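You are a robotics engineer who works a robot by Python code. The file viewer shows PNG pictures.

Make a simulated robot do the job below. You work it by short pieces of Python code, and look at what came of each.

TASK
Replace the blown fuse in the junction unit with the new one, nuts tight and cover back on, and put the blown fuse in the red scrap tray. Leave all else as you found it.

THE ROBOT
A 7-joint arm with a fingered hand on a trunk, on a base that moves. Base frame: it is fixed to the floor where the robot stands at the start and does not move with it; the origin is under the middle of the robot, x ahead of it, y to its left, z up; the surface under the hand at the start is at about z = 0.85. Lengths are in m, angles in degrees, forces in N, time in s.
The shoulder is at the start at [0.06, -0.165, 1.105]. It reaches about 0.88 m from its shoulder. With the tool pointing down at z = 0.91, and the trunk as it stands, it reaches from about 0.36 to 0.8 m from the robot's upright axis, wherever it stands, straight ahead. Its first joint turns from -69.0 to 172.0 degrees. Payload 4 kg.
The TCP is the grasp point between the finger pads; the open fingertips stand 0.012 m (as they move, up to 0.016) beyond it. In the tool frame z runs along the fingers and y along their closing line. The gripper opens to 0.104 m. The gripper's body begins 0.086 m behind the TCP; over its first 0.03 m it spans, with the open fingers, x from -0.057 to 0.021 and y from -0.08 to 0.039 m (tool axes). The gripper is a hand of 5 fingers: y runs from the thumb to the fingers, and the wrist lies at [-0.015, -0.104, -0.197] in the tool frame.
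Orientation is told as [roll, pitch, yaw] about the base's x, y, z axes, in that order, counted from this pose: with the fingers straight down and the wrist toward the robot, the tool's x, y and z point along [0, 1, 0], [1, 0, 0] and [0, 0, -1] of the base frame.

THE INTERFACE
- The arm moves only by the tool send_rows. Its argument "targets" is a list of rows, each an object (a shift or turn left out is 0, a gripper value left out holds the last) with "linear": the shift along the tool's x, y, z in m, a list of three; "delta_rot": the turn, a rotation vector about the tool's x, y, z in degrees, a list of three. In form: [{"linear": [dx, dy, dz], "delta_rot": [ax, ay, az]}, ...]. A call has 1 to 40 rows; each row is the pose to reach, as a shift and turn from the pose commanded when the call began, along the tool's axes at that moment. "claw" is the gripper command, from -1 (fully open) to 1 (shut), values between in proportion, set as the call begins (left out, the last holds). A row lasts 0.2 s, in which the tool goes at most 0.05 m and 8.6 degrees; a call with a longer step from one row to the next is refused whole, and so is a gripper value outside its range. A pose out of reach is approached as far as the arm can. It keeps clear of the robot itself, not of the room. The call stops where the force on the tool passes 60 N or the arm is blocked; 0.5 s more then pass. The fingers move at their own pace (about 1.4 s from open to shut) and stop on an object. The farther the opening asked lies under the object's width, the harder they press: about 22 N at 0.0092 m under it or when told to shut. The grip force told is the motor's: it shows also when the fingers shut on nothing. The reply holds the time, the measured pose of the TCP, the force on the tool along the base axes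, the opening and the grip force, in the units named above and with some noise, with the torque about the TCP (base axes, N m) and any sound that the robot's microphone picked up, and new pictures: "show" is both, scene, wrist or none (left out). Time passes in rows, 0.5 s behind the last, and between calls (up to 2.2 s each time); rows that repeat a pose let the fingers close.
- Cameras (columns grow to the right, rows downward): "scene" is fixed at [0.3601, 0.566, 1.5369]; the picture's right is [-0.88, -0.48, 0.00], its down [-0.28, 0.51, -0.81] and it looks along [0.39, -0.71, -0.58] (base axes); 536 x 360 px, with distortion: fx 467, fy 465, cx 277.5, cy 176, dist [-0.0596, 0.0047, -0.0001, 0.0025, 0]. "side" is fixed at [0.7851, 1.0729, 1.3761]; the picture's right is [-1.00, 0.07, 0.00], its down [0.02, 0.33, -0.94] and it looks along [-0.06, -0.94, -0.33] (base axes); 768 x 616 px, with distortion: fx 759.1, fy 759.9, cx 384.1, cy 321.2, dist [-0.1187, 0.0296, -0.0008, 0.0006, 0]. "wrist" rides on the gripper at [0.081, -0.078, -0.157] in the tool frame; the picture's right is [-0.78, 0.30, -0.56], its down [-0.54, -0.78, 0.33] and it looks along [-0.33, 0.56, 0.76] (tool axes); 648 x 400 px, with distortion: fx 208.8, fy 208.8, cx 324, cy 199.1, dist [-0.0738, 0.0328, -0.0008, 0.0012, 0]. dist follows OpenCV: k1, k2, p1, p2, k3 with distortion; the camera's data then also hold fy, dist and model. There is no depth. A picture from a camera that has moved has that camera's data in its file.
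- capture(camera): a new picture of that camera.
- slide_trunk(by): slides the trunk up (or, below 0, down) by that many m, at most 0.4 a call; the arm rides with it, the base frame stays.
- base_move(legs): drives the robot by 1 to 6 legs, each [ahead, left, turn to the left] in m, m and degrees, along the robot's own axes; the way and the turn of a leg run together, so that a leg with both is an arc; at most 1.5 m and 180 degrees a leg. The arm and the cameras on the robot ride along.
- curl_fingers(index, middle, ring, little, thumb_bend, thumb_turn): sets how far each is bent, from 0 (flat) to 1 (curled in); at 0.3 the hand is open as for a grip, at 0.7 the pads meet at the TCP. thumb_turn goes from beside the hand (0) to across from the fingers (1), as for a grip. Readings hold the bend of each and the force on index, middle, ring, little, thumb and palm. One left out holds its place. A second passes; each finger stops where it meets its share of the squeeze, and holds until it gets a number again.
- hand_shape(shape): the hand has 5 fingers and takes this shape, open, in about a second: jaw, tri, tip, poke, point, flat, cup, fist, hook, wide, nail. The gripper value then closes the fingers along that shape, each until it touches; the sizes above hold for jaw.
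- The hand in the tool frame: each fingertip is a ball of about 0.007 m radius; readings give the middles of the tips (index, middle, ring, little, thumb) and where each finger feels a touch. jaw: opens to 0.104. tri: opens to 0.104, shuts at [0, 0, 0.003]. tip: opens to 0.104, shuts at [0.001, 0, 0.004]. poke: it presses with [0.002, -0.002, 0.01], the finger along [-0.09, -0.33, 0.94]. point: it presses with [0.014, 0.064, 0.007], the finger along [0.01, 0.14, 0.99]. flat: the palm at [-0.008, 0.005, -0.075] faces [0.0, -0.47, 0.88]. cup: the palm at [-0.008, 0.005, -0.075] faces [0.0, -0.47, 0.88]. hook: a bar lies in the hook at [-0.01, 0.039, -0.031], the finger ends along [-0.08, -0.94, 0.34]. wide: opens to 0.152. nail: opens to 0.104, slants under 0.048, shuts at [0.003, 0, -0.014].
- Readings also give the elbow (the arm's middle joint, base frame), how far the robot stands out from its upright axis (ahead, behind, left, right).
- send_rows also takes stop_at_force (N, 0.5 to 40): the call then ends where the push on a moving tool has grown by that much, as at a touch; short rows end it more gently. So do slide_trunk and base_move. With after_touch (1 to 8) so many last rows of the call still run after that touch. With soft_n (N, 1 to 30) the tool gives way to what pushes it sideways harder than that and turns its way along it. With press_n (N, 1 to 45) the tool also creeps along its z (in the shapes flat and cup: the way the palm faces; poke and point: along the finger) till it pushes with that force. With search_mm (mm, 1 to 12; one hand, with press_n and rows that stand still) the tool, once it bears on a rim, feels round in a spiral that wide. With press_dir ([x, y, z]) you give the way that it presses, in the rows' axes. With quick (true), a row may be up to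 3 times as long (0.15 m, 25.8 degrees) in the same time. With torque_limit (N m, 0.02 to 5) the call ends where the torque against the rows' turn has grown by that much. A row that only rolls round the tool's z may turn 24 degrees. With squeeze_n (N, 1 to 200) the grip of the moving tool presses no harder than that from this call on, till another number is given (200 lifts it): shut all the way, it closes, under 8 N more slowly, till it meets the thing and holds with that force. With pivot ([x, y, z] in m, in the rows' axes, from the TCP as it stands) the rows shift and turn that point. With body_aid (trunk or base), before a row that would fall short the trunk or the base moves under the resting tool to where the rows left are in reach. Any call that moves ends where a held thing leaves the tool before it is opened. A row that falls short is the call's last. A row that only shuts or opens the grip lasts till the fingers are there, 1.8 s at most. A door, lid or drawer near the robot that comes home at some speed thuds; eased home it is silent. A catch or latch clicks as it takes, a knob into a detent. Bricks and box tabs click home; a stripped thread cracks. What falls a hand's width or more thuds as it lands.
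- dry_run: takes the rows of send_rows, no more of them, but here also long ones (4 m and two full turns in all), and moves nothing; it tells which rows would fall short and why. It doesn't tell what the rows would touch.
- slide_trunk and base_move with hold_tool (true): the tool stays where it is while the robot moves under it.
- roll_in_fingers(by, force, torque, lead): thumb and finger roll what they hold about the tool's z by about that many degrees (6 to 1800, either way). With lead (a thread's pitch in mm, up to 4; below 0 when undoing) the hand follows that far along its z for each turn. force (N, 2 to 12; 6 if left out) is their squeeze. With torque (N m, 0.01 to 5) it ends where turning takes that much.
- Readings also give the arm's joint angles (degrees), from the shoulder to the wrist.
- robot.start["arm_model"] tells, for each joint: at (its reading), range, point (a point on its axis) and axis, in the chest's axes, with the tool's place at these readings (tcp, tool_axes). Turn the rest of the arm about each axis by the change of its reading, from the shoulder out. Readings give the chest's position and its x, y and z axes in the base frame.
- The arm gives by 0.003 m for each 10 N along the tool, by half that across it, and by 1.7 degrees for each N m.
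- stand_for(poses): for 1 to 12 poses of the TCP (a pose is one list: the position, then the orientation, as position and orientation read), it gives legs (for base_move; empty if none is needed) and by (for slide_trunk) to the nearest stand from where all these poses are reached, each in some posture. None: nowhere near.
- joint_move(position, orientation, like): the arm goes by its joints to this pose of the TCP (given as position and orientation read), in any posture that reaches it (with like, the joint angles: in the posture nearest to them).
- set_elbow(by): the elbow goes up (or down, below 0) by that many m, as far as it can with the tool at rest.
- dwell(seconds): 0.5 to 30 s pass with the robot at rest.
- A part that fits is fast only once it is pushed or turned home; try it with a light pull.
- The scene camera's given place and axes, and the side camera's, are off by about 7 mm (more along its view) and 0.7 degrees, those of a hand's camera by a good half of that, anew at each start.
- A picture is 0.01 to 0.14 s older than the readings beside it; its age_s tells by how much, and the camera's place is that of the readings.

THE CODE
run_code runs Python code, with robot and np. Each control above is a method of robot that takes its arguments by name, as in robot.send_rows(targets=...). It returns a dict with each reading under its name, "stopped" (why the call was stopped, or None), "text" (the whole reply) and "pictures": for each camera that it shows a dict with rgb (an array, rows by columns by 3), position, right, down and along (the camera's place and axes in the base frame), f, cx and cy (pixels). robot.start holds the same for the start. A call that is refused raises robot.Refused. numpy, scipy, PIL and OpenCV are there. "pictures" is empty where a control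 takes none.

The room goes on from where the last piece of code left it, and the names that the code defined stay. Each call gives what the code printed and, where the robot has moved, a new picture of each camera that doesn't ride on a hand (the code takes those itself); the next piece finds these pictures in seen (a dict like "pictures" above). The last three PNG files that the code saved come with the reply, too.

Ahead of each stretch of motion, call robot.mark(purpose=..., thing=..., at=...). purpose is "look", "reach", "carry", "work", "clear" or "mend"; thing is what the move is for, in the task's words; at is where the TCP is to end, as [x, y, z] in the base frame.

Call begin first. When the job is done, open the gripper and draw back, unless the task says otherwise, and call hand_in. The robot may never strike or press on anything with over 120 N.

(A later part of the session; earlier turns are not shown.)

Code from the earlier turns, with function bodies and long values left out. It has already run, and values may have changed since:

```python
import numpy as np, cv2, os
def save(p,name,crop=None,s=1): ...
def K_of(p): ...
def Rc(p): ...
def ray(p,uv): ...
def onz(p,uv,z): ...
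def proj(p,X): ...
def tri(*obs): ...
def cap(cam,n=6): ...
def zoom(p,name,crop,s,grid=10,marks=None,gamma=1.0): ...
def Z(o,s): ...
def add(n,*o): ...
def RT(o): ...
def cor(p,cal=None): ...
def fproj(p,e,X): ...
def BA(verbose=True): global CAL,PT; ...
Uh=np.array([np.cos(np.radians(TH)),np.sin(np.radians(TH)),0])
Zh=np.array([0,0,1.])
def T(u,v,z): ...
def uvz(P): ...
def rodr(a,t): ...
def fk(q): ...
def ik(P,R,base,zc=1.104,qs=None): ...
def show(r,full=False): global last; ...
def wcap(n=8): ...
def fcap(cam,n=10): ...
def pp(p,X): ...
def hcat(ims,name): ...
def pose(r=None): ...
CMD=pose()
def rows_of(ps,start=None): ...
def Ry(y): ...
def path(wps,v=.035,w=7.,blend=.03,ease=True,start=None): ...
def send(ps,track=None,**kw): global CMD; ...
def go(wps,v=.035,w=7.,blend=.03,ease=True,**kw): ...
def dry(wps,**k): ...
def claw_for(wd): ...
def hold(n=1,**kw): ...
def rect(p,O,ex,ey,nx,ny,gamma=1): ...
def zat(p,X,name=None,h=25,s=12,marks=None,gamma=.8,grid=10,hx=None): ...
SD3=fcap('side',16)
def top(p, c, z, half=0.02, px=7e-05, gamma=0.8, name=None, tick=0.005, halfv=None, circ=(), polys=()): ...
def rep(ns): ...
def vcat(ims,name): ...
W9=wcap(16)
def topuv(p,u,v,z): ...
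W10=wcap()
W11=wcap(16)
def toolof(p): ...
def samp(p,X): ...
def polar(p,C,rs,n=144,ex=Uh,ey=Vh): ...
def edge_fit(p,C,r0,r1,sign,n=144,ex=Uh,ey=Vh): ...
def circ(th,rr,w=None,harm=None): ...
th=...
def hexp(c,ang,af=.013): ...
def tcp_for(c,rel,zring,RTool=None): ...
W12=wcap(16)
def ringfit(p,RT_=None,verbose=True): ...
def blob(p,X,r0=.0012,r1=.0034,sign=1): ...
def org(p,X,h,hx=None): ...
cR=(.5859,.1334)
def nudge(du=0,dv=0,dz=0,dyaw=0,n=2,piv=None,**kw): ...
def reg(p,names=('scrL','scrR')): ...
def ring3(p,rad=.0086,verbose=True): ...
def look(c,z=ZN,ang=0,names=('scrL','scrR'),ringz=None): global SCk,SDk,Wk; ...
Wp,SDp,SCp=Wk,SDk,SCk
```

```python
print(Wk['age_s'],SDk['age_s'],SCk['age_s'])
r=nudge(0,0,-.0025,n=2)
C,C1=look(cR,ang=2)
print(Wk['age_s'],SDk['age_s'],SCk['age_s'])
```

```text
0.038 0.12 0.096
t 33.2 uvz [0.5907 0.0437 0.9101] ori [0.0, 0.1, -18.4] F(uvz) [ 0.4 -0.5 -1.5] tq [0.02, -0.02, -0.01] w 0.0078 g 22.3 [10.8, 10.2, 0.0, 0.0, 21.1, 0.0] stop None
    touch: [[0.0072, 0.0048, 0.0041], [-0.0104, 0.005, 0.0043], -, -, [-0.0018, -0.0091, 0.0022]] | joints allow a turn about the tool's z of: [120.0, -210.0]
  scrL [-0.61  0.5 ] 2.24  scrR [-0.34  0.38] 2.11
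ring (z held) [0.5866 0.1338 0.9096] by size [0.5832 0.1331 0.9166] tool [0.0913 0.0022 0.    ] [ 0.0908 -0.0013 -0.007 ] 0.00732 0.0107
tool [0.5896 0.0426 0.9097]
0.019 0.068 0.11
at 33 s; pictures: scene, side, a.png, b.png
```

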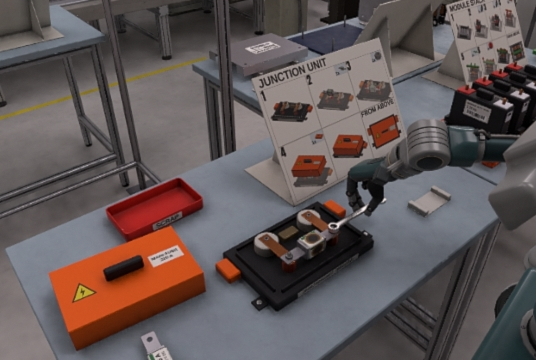

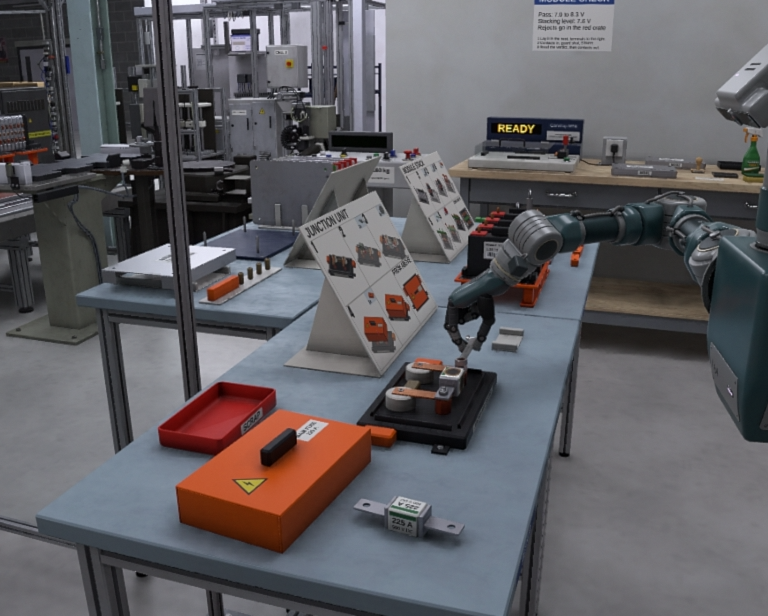

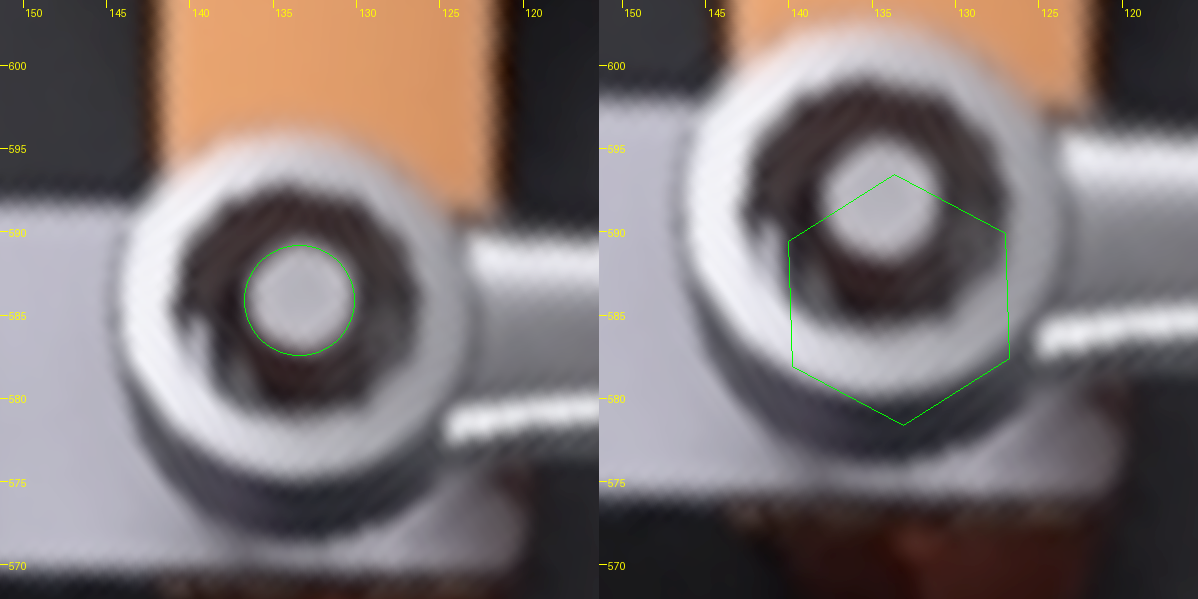

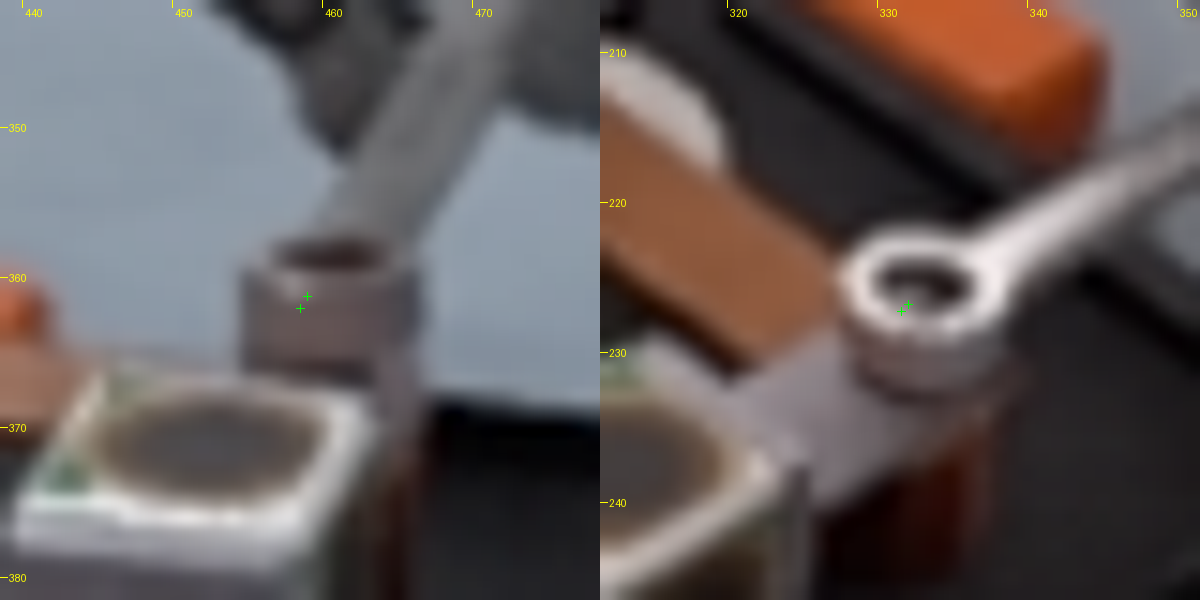

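```python
print(last['text'])
hcat([zat(SDk,T(.59,.06,.915),h=34,hx=30,s=11),zat(SCk,T(.59,.06,.915),h=34,hx=38,s=11)],'a.png')
zoom(Wk,'b.png',(190,150,370,300),7,gamma=.7)
```

```text
clock: 33.2
position: [0.5656, -0.1758, 0.9101]
orientation: [0.0, 0.1, -18.4]
wrist_force: [0.2, -0.6, -1.5]
torque: [0.02, -0.02, -0.01]
gripper_width: 0.0078
finger_force: 22.3
shape: tri
bend: [0.68, 0.68, 1.0, 1.0, 0.65, 1.0]
finger forces: [10.8, 10.2, 0.0, 0.0, 21.1, 0.0]
fingertips: [[0.0062, 0.0091, 0.004], [-0.011, 0.0096, 0.0044], [-0.025, -0.0044, -0.0659], [-0.037, -0.0071, -0.0698], [-0.0014, -0.013, 0.0022]]
touch: [[0.0072, 0.0048, 0.0041], [-0.0104, 0.005, 0.0043], -, -, [-0.0018, -0.0091, 0.0022]]
joint angles: [58.6, 91.5, -58.6, 128.0, 63.6, -63.2, 48.7]
elbow: [0.1591, -0.2639, 1.1122]
joints allow a turn about the tool's z of: [120.0, -210.0]
trunk travel left (down, up): [-0.601, 0.309]
robot x, y, heading: [0.2003, 0.2434, -12.9]
stands out: [0.497, 0.24, 0.24, 0.577]
chest position: [0.2031, 0.2414, 1.106]
chest axes: [[0.975, -0.2224, -0.0013], [0.2224, 0.975, 0.0037], [0.0004, -0.0039, 1.0]]
at 33 s; pictures: a.png, b.png
```

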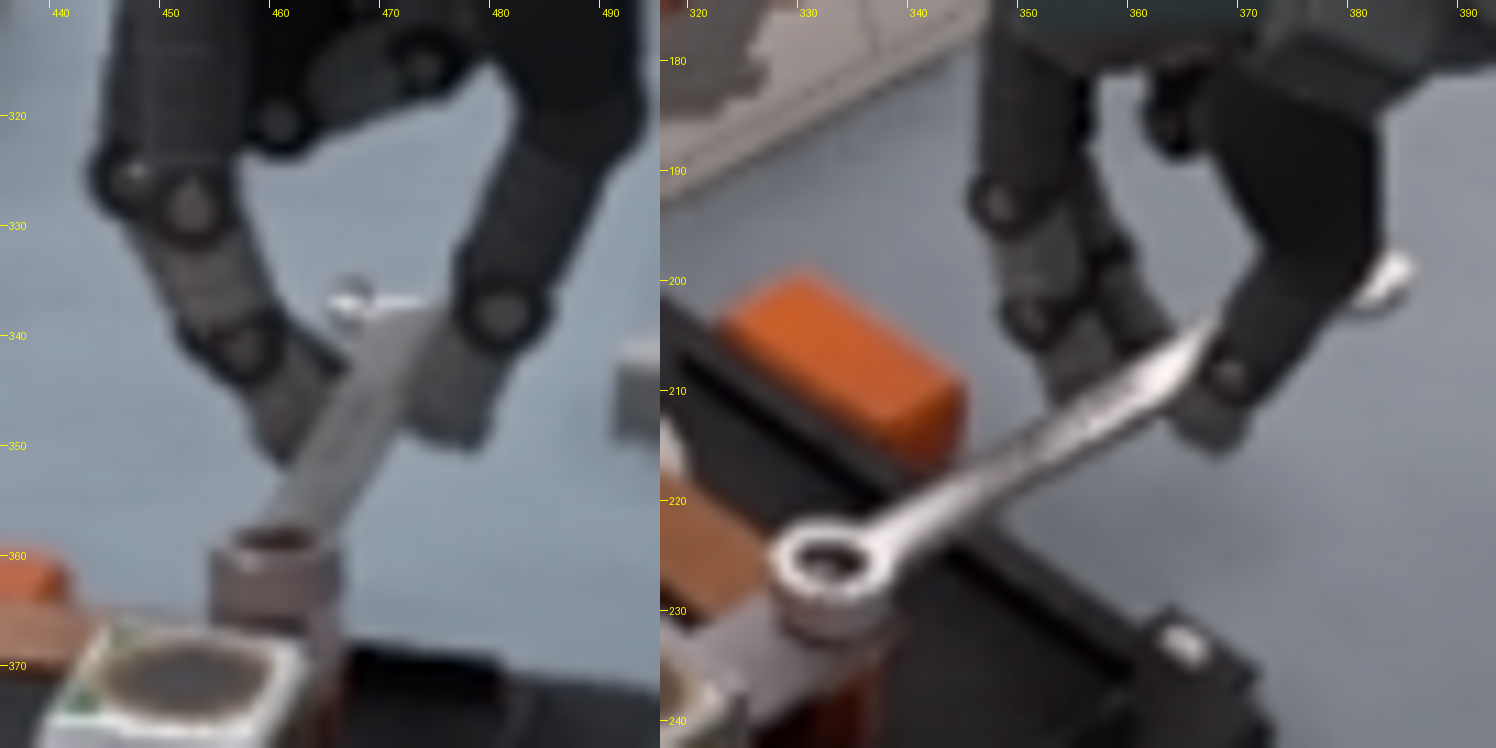

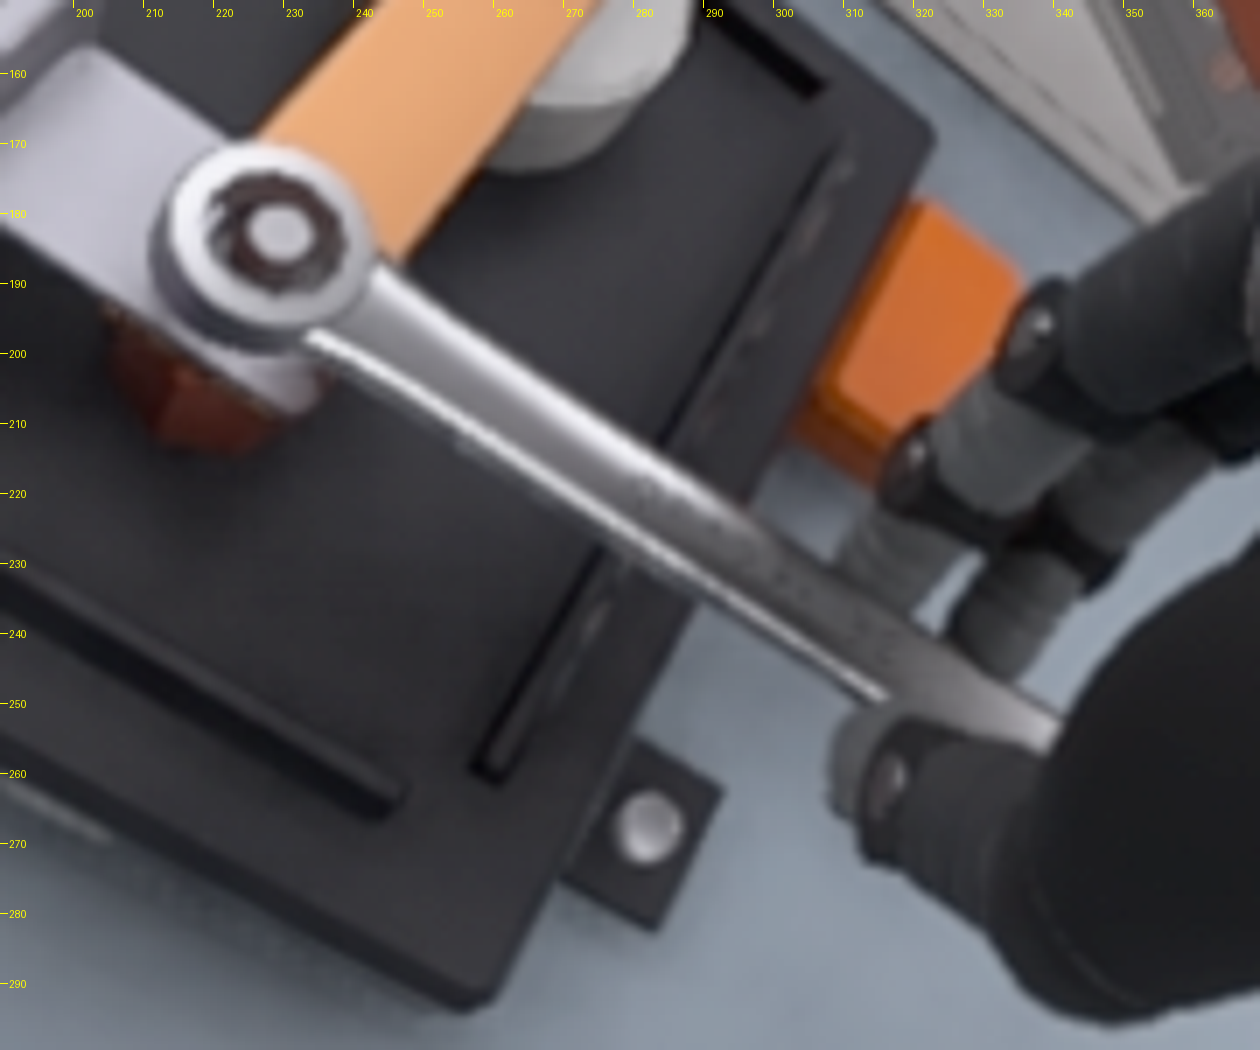

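```python
def pivmove(piv,axis,ang,d=(0,0,0),n=3,**kw):
    P,R=CMD;ps=[]
    for k in range(1,n+1):
        f=k/n;Q=rodr(axis/np.linalg.norm(axis),np.radians(ang*f));ps.append((piv+Q@(P-piv)+T(*d)*f,Q@R))
    return send(ps,**kw)
RING_T=np.array([.0908,-.001,-.006])
robot.mark(purpose='mend',thing='wrench onto the right nut',at=(CMD[0]+T(.0027,0,.009)).round(4).tolist())
piv=CMD[0]+CMD[1]@(RING_T+[0,0,.009])
r=pivmove(piv,-CMD[1][:,1],6,d=(.0027,0,0),n=3)
C,C1=look(cR,ang=2)
```

```text
t 35.0 uvz [0.5914 0.0443 0.9196] ori [-6.0, 0.4, -18.4] F(uvz) [ 0.3  0.  -0.2] tq [0.0, -0.01, -0.04] w 0.007 g 21.7 [11.9, 9.7, 0.0, 0.0, 21.0, 0.1] stop None
    touch: [[0.0062, 0.0054, 0.0037], [-0.0073, 0.0052, 0.0038], -, -, [-0.0008, -0.0086, 0.0021]] | joints allow a turn about the tool's z of: [50.0, -210.0]
  scrL [0.75 0.31] 2.29  scrR [ 1.17 -0.23] 2.04
ring (z held) [0.5833 0.1343 0.9151] by size [0.5833 0.1343 0.915 ] tool [ 0.0909 -0.0026 -0.006 ] [ 0.0909 -0.0026 -0.0059] 0.00705 0.01013
tool [0.5908 0.0436 0.9186]
at 35 s; pictures: scene, side, a.png, b.png
```

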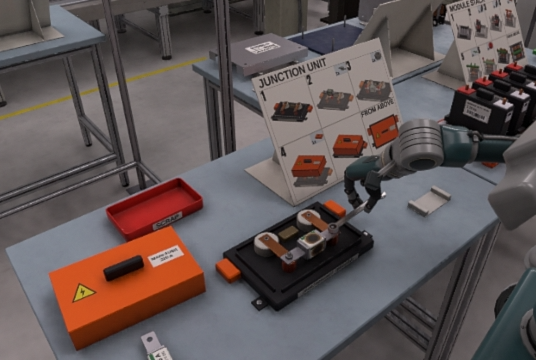

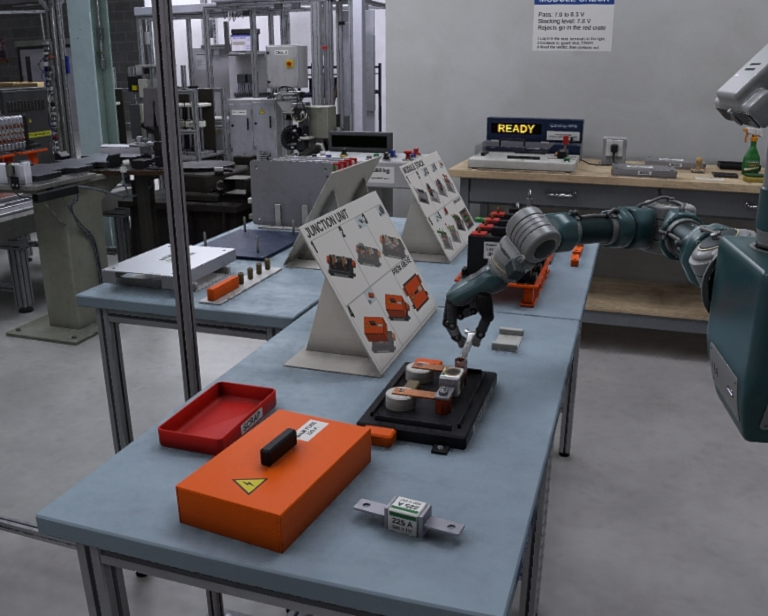

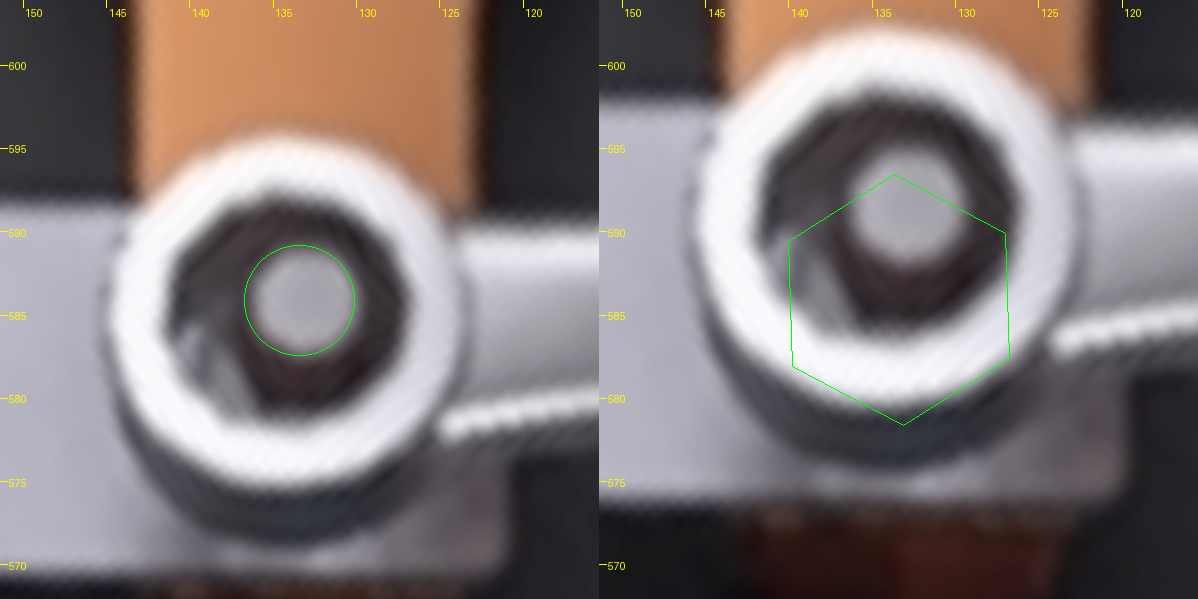

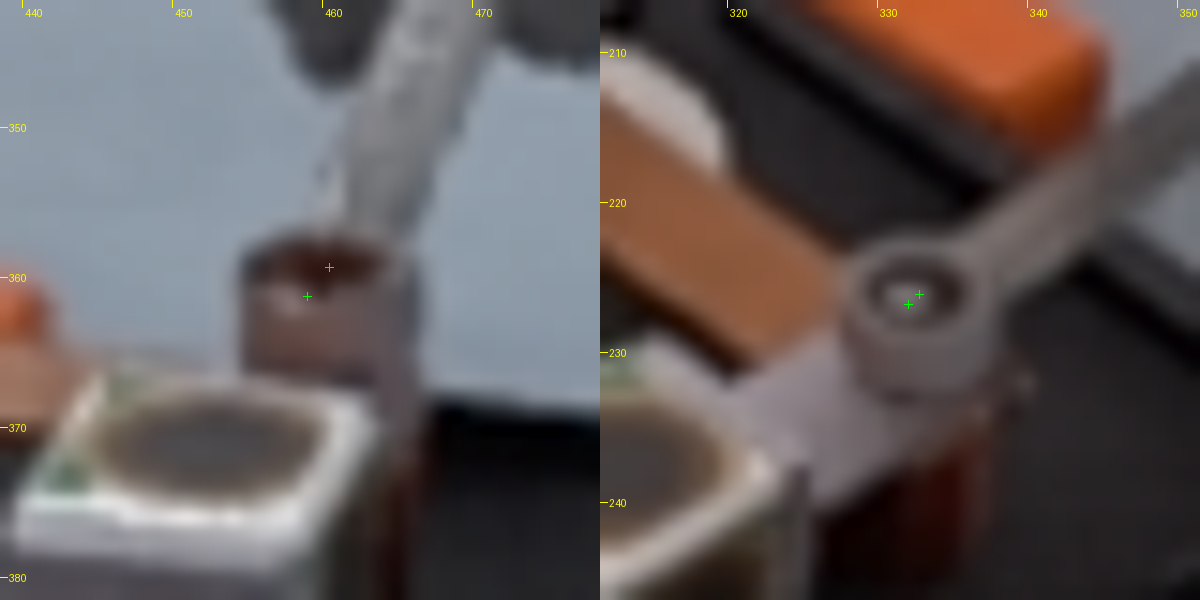

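```python
RING_T=np.array([.0909,-.0026,-.006])
P,R=CMD
r=send([(P+T(.001,-.0008,0),R),(P+T(.002,-.0008,-.0003),R),(P+T(.003,-.0008,-.001),R),(P+T(.0036,-.0008,-.002),R),(P+T(.0036,-.0008,-.002),R)])
print(r['fingertips'])
C,C1=look(cR,ang=2)
```

```text
t 36.1 uvz [0.596  0.0435 0.917 ] ori [-6.0, 0.4, -18.4] F(uvz) [ 1.4  0.5 -1.5] tq [0.01, -0.01, -0.02] w 0.0074 g 22.0 [11.3, 9.8, 0.1, 0.0, 21.1, 0.0] stop None
    touch: [[0.0064, 0.0049, 0.004], [-0.0094, 0.0052, 0.0045], -, -, [-0.0011, -0.0096, 0.0027]] | joints allow a turn about the tool's z of: [120.0, -210.0]
[[0.0079, 0.0092, 0.0039], [-0.0092, 0.0094, 0.0047], [-0.025, -0.0044, -0.0659], [-0.037, -0.0071, -0.0698], [-0.0011, -0.0138, 0.0015]]
  scrL [-0.44  0.54] 2.23  scrR [-0.12  0.18] 2.11
ring (z held) [0.5865 0.1335 0.9127] by size [0.5855 0.1335 0.9147] tool [ 0.0908 -0.0039 -0.006 ] [ 0.0907 -0.0048 -0.0081] 0.00717 0.01028
tool [0.5952 0.0429 0.916 ]
at 36 s; pictures: scene, side, a.png, b.png
```

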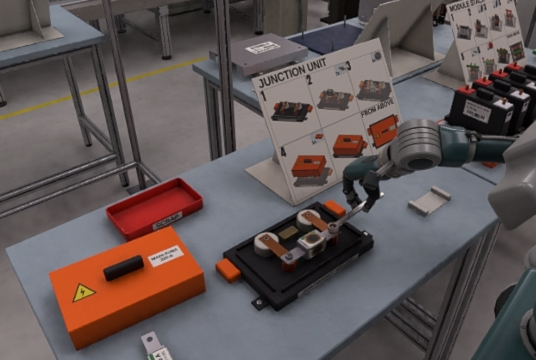

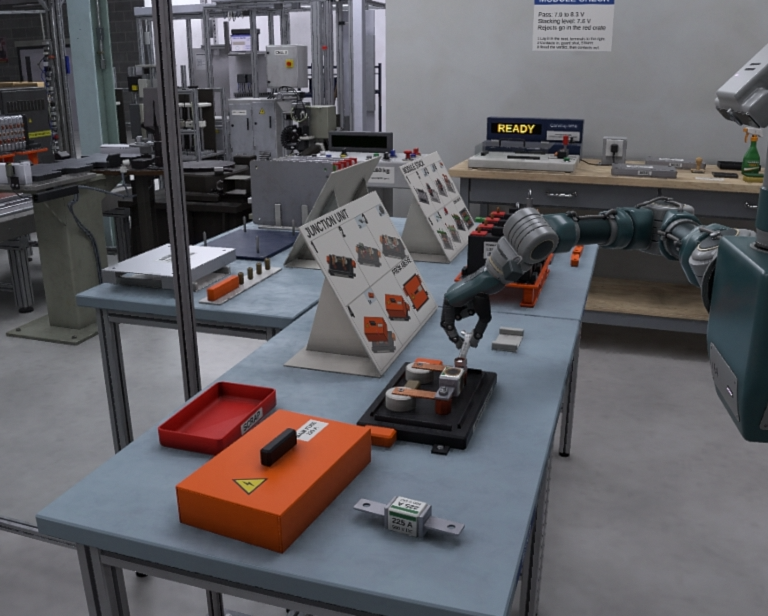

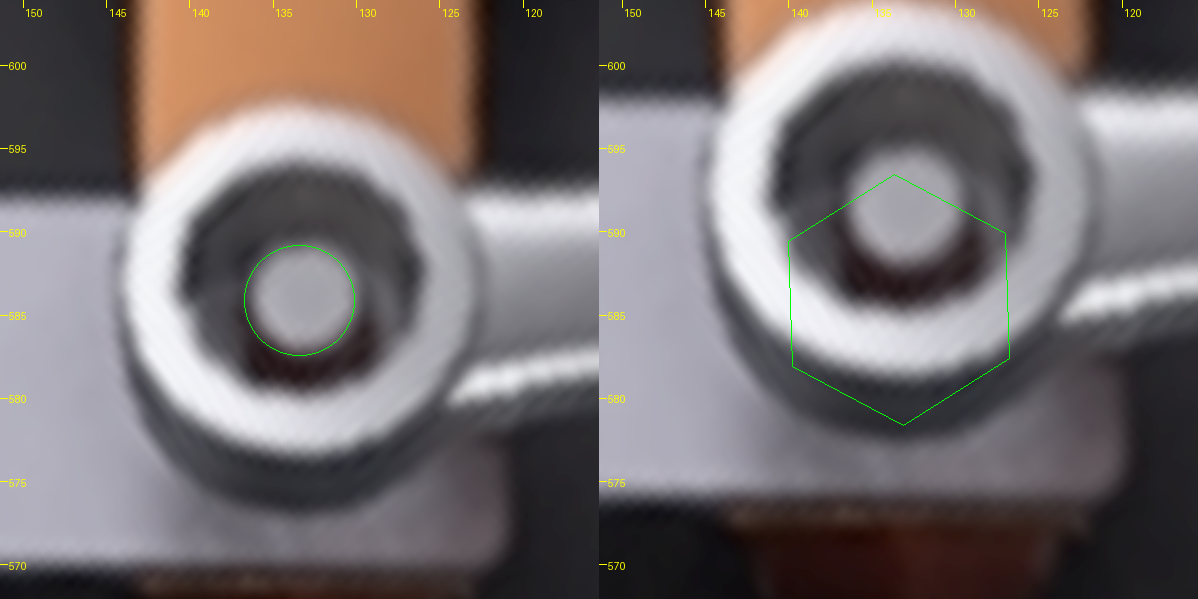

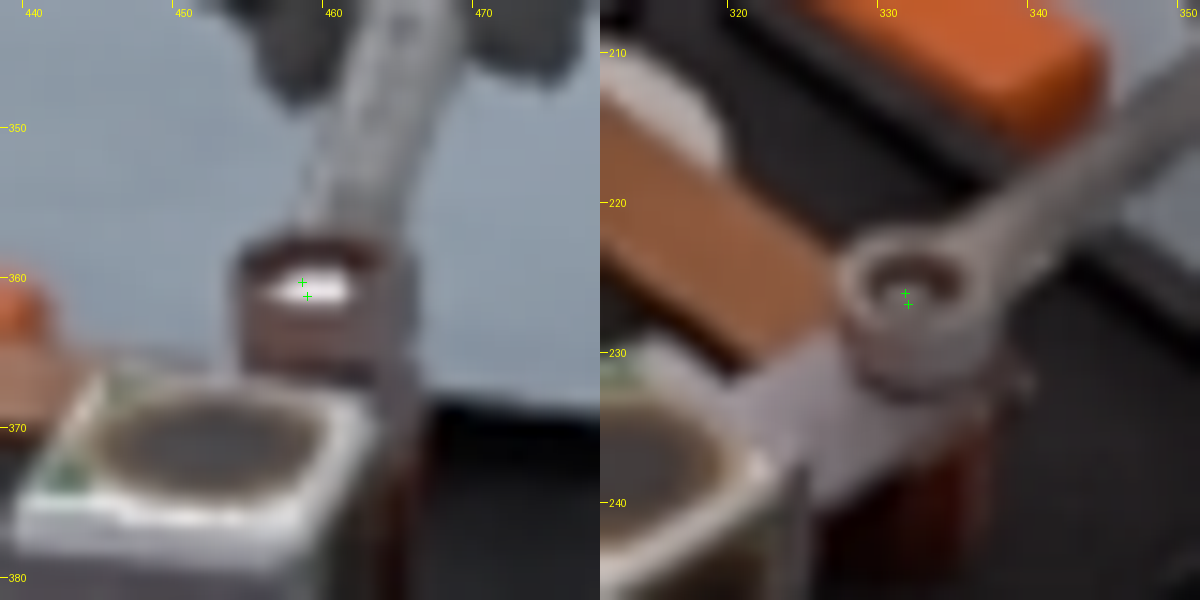

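```python
RING_T=np.array([.0907,-.0048,-.008])
def ring_cmd(): return CMD[0]+CMD[1]@RING_T
r=pivmove(ring_cmd(),Zh,-7,d=(.0004,0,-.005),n=6,stop_at_force=4)
print(r['fingertips'])
C,C1=look(cR,ang=2)
```

```text
t 37.8 uvz [0.5842 0.043  0.911 ] ori [-6.2, 0.0, -25.6] F(uvz) [ 0.3 -0.7 -1.1] tq [0.02, 0.0, -0.03] w 0.0077 g 21.6 [12.0, 8.7, 0.1, 0.0, 19.2, 0.0] stop None
    touch: [[0.0066, 0.0055, 0.0027], [-0.0116, 0.0053, 0.0082], -, -, [0.0004, -0.009, 0.0028]] | joints allow a turn about the tool's z of: [50.0, -220.0]
[[0.0079, 0.0092, 0.0039], [-0.0096, 0.006, 0.0019], [-0.025, -0.0044, -0.0659], [-0.037, -0.0071, -0.0698], [0.0, -0.0132, 0.0018]]
  scrL [-0.07 -1.14] 2.14  scrR [ 0.07 -1.08] 1.95
ring (z held) [0.5819 0.1331 0.9085] by size [0.58   0.1334 0.9129] tool [ 0.0899 -0.0085 -0.0079] [ 0.0896 -0.0104 -0.0123] 0.00651 0.01122
tool [0.5842 0.0425 0.91  ]
at 38 s; pictures: scene, side, a.png, b.png
```

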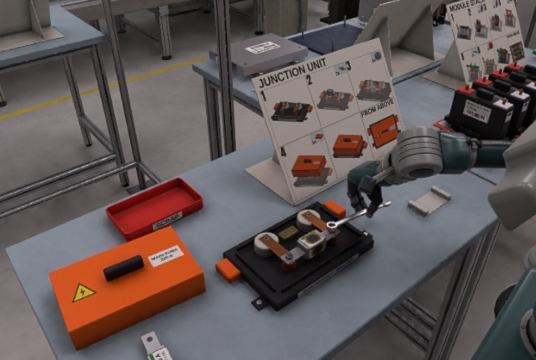

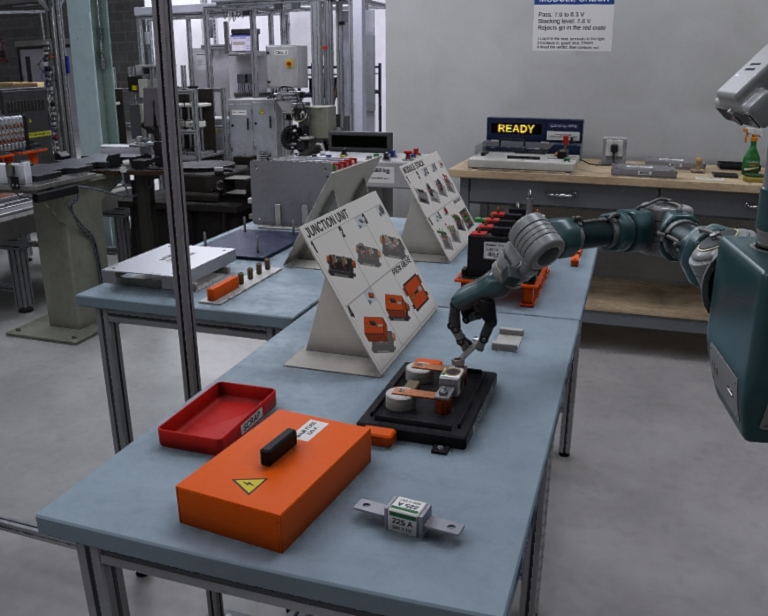

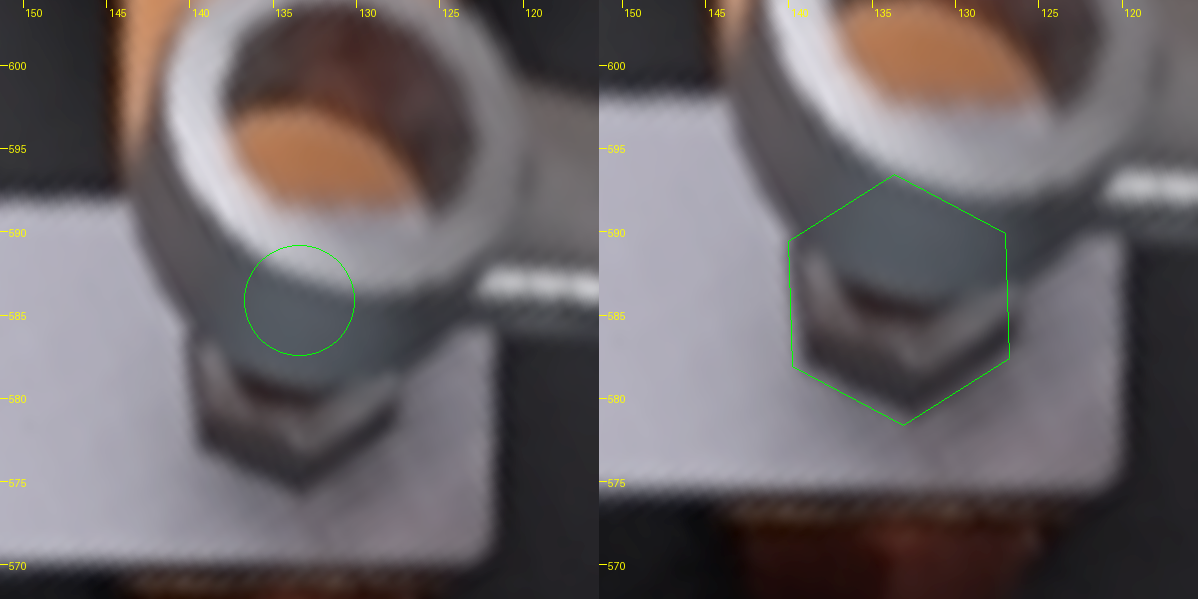

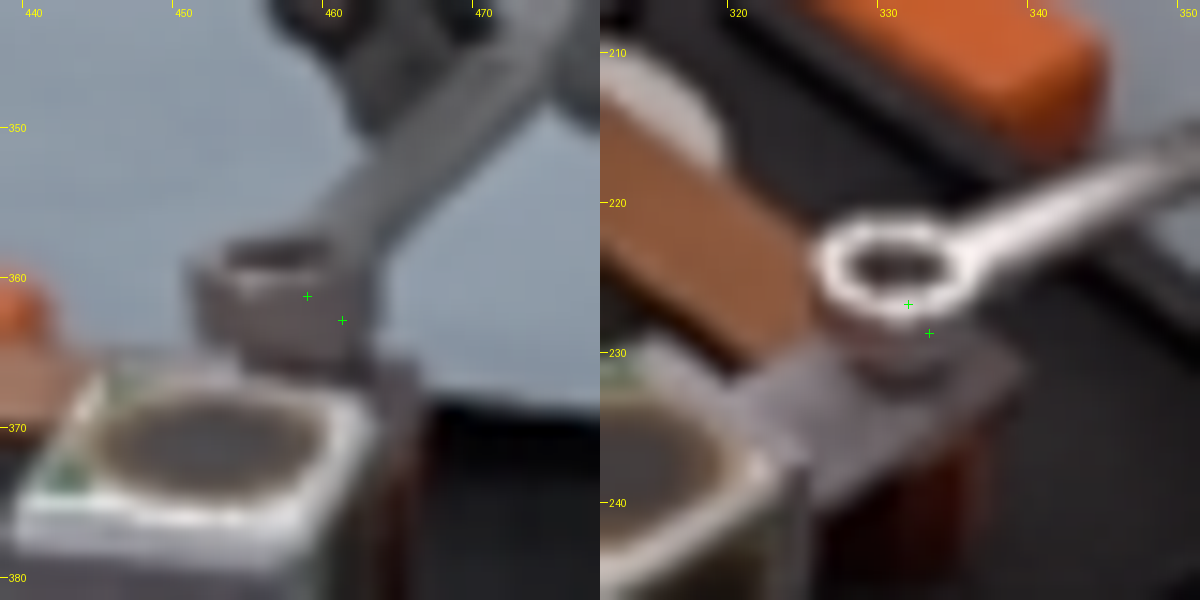

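```python
Wk=wcap(12);SDk=fcap('side');SCk=fcap('scene');print(Wk['age_s'],SDk['age_s'],SCk['age_s'])
hcat([zat(SDk,T(.59,.06,.915),h=34,hx=30,s=11),zat(SCk,T(.59,.06,.915),h=34,hx=38,s=11)],'a.png')
zoom(Wk,'b.png',(190,140,370,300),7,gamma=.7)
```

```text
0.017 0.065 0.108
at 38 s; pictures: a.png, b.png
```

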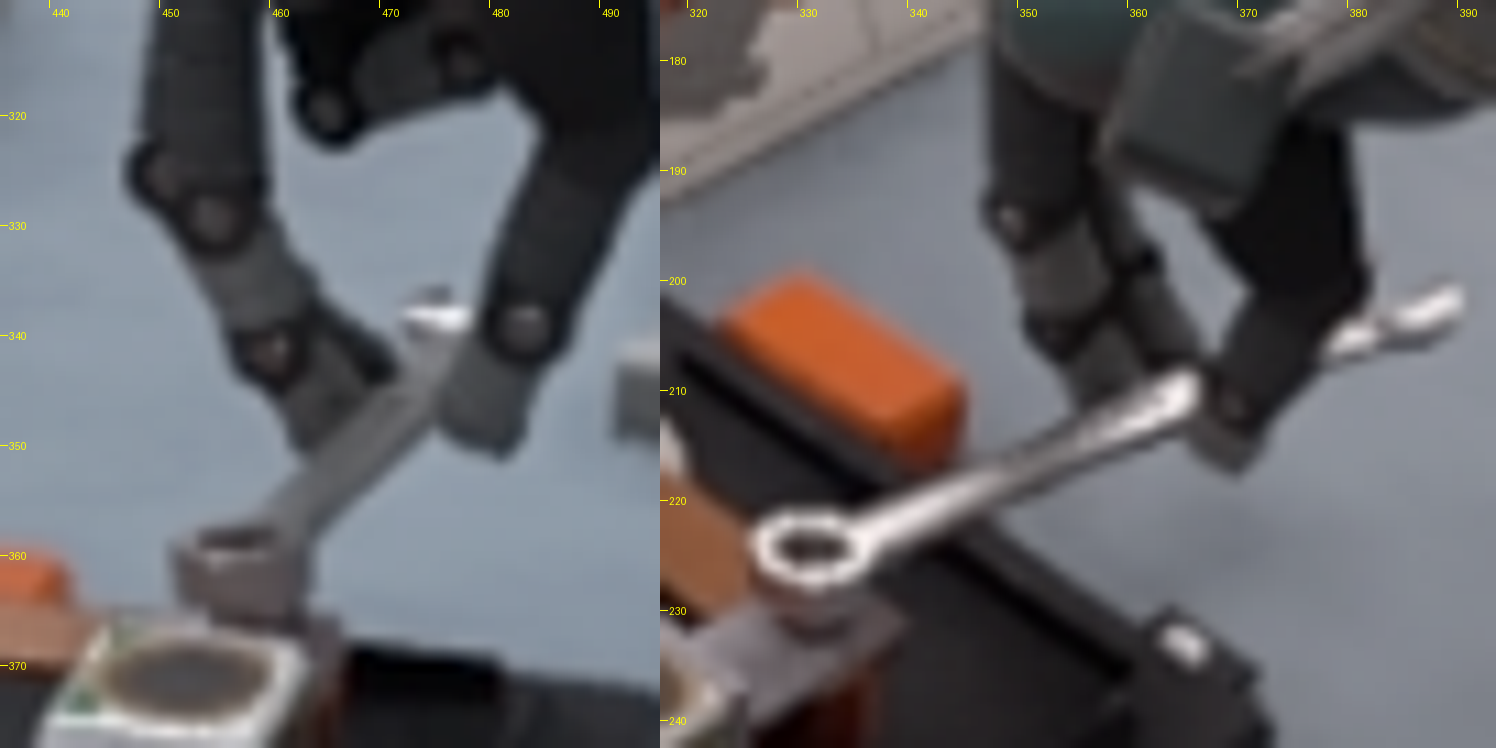

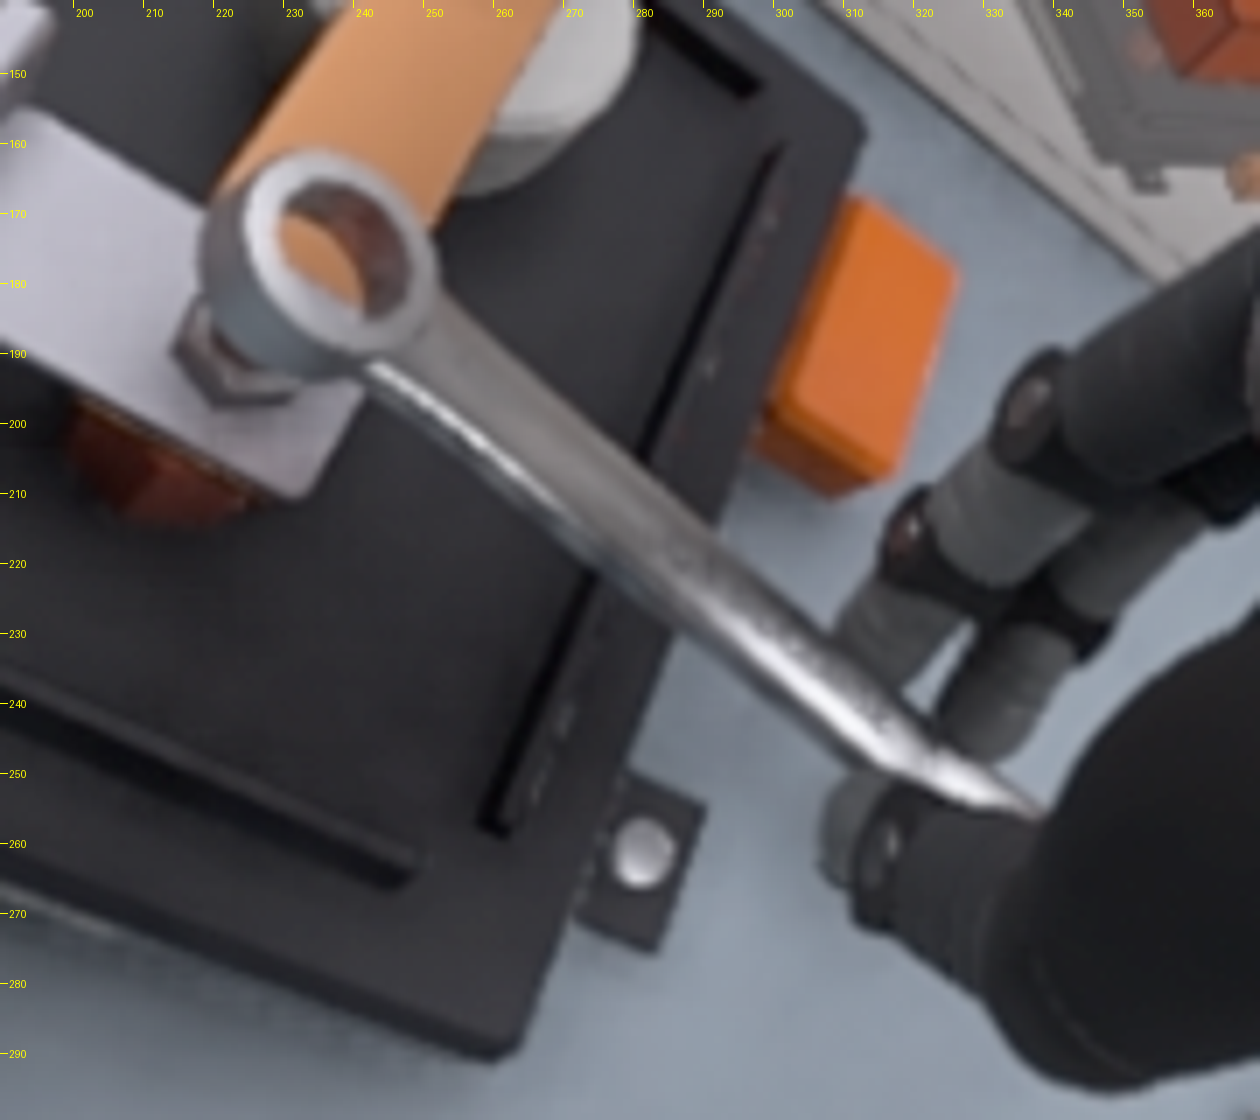

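```python
robot.mark(purpose='mend',thing='wrench',at=CMD[0].round(4).tolist())
r=robot.dwell(seconds=.5);show(r);print(r['fingertips'])
Wk=wcap(8);SDk=fcap('side');SCk=fcap('scene')
hcat([zat(SDk,T(.59,.06,.915),h=44,hx=40,s=8),zat(SCk,T(.59,.06,.915),h=44,hx=48,s=8)],'a.png')
save(Wk,'w.png',s=2)
```

```text
t 38.3 uvz [0.5843 0.0429 0.911 ] ori [-6.2, -0.1, -25.4] F(uvz) [-0.6  0.3 -0.9] tq [0.0, 0.0, -0.04] w 0.0069 g 22.2 [11.3, 8.4, 0.1, 0.0, 18.5, 0.0] stop None
    mean force: [0.4, -0.17, -0.66] | touch: [[0.0068, 0.0049, 0.0029], [-0.0065, 0.0054, 0.009], -, -, [-0.0005, -0.0081, 0.0029]]
[[0.0079, 0.0092, 0.0039], [-0.0069, 0.0082, 0.0032], [-0.025, -0.0044, -0.0659], [-0.037, -0.0071, -0.0698], [0.0, -0.0132, 0.0018]]
at 38 s; pictures: scene, side, a.png, w.png
```

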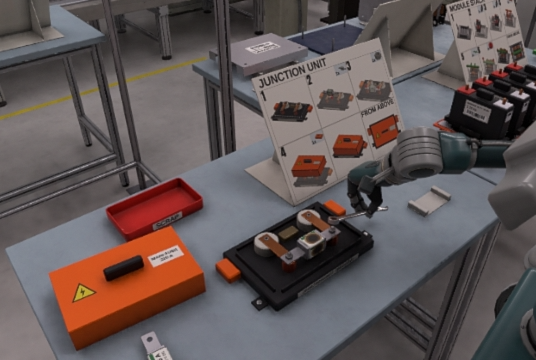

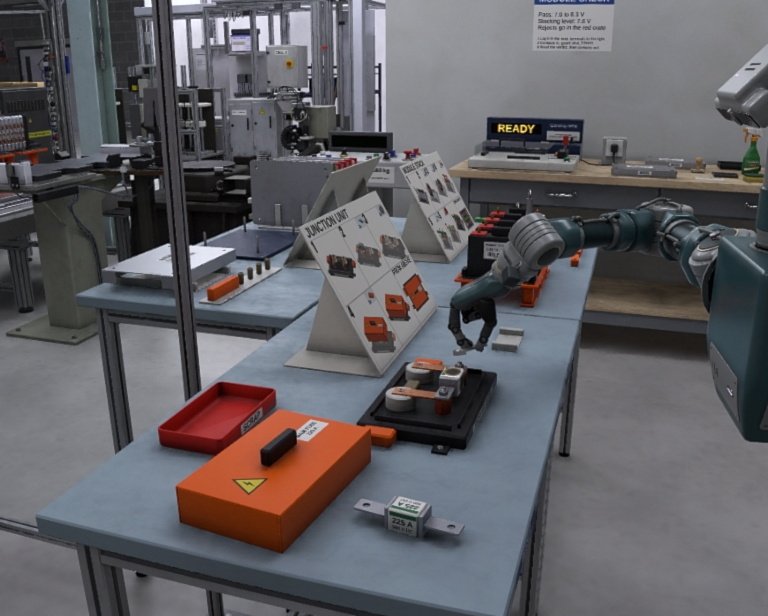

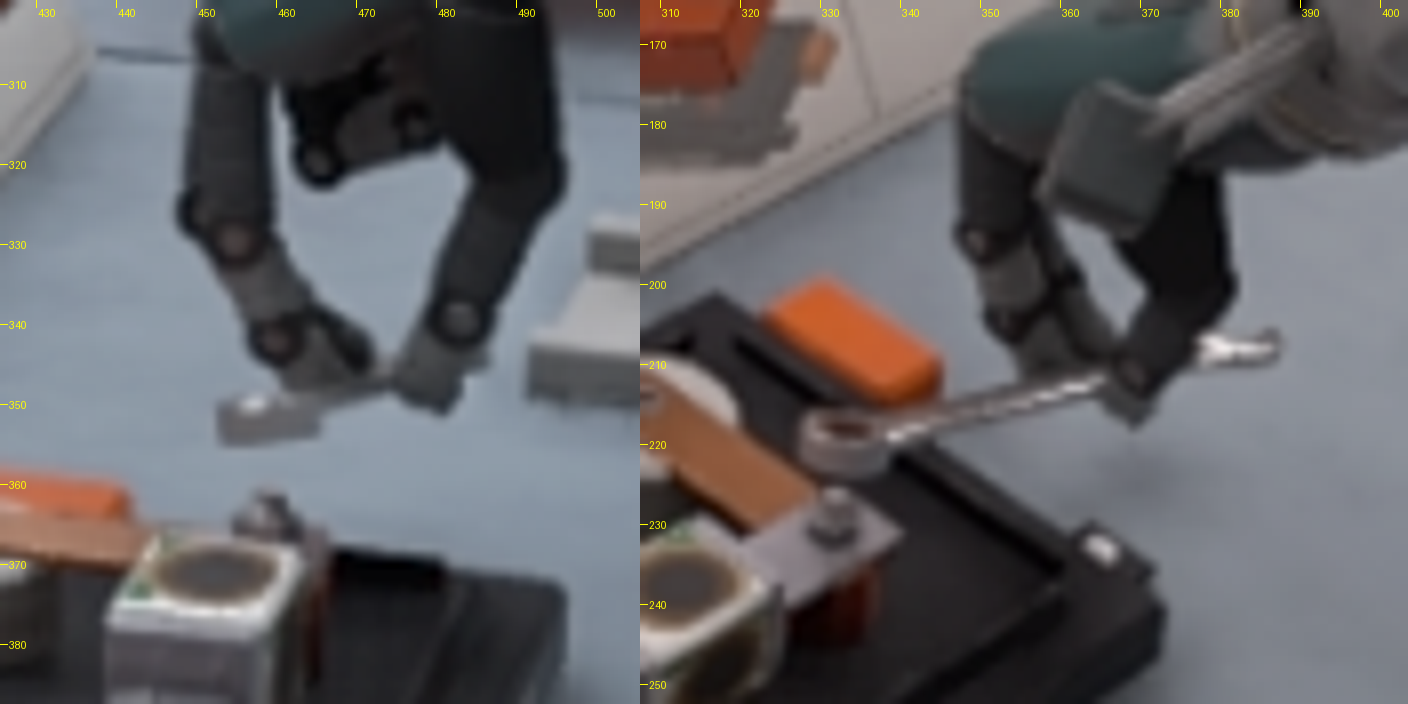

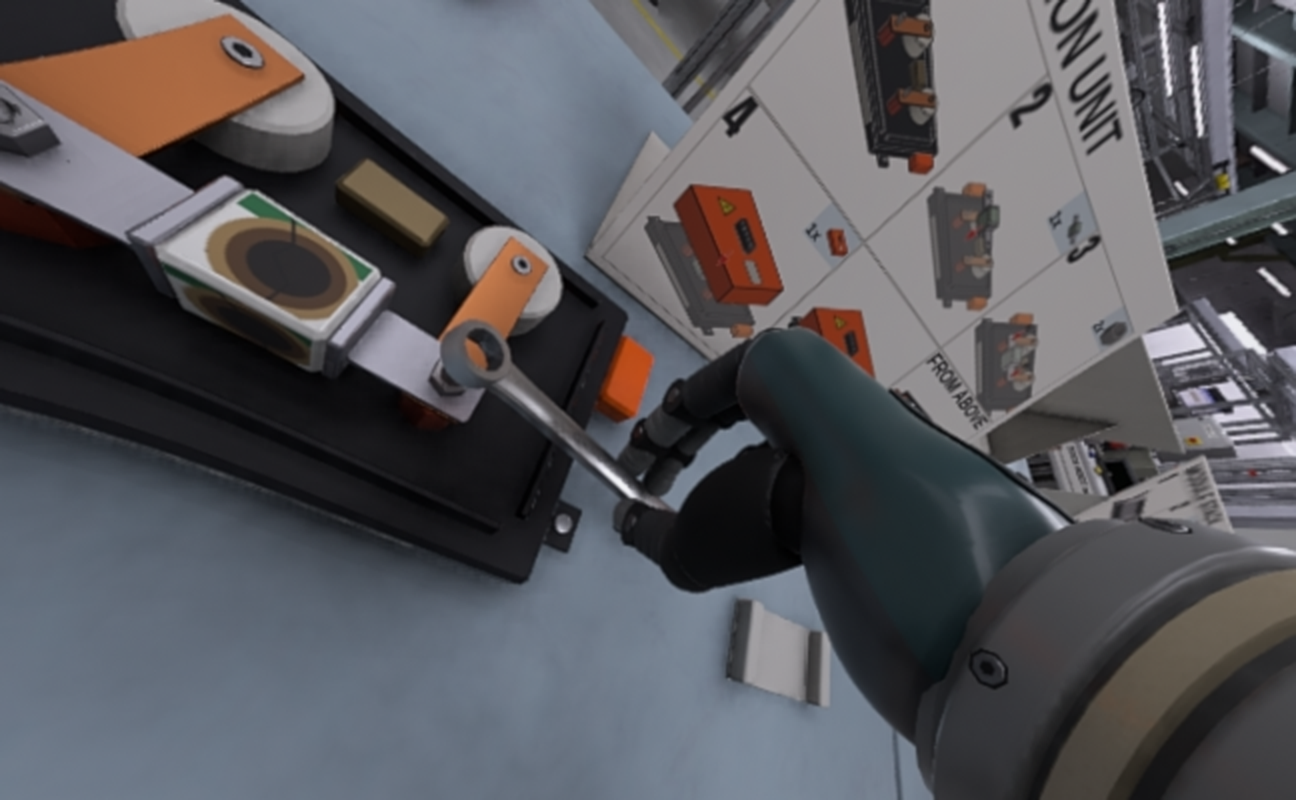

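```python
Wsl=wcap(24);SDsl=SDk;SCsl=SCk
import matplotlib
matplotlib.use('Agg');import matplotlib.pyplot as plt
fig,ax=plt.subplots(2,1,figsize=(13,9))
allr=[]
for p,C,yaw in((W9,T(.5476,-.0746,.8708),-.9),(W10,T(.5479,-.0744,.8708),-.9),(W11,T(.548,-.0749,.8708),-1.5),(W12,T(.5875,.1321,.9255),1.8),(Wp,T(.5838,.1332,.9154),2.2)):
    ex=rodr(Zh,np.radians(yaw))@Uh;ey=np.cross(Zh,ex);C=C.copy()
    for it in range(2):
        th,rr,g=edge_fit(p,C,.0052,.009,1,ex=ex,ey=ey);x=circ(th,rr,g);C=C+x[1]*ex+x[2]*ey
    F=np.fft.rfft(rr)/len(rr)*2
    print([(k,round(abs(F[k])*1000,3),round(-np.degrees(np.angle(F[k]))/k,1)) for k in(4,6,8,10,12,14,16)])
    ax[0].plot(np.degrees(th),rr*1000);allr.append(rr-rr.mean())
ax[1].plot(np.degrees(th),np.mean(allr,0)*1000)
for a_ in ax:a_.set_xticks(range(0,361,30));a_.grid()
plt.tight_layout();plt.savefig('a.png');plt.close()
zoom(Wsl,'b.png',(212,152,268,205),20,gamma=.6)
```

```text
Traceback (most recent call last):
  File "code36", line 3, in <module>
    import matplotlib
ModuleNotFoundError: No module named 'matplotlib'
at 38 s; pictures: none, as the robot has not moved
```

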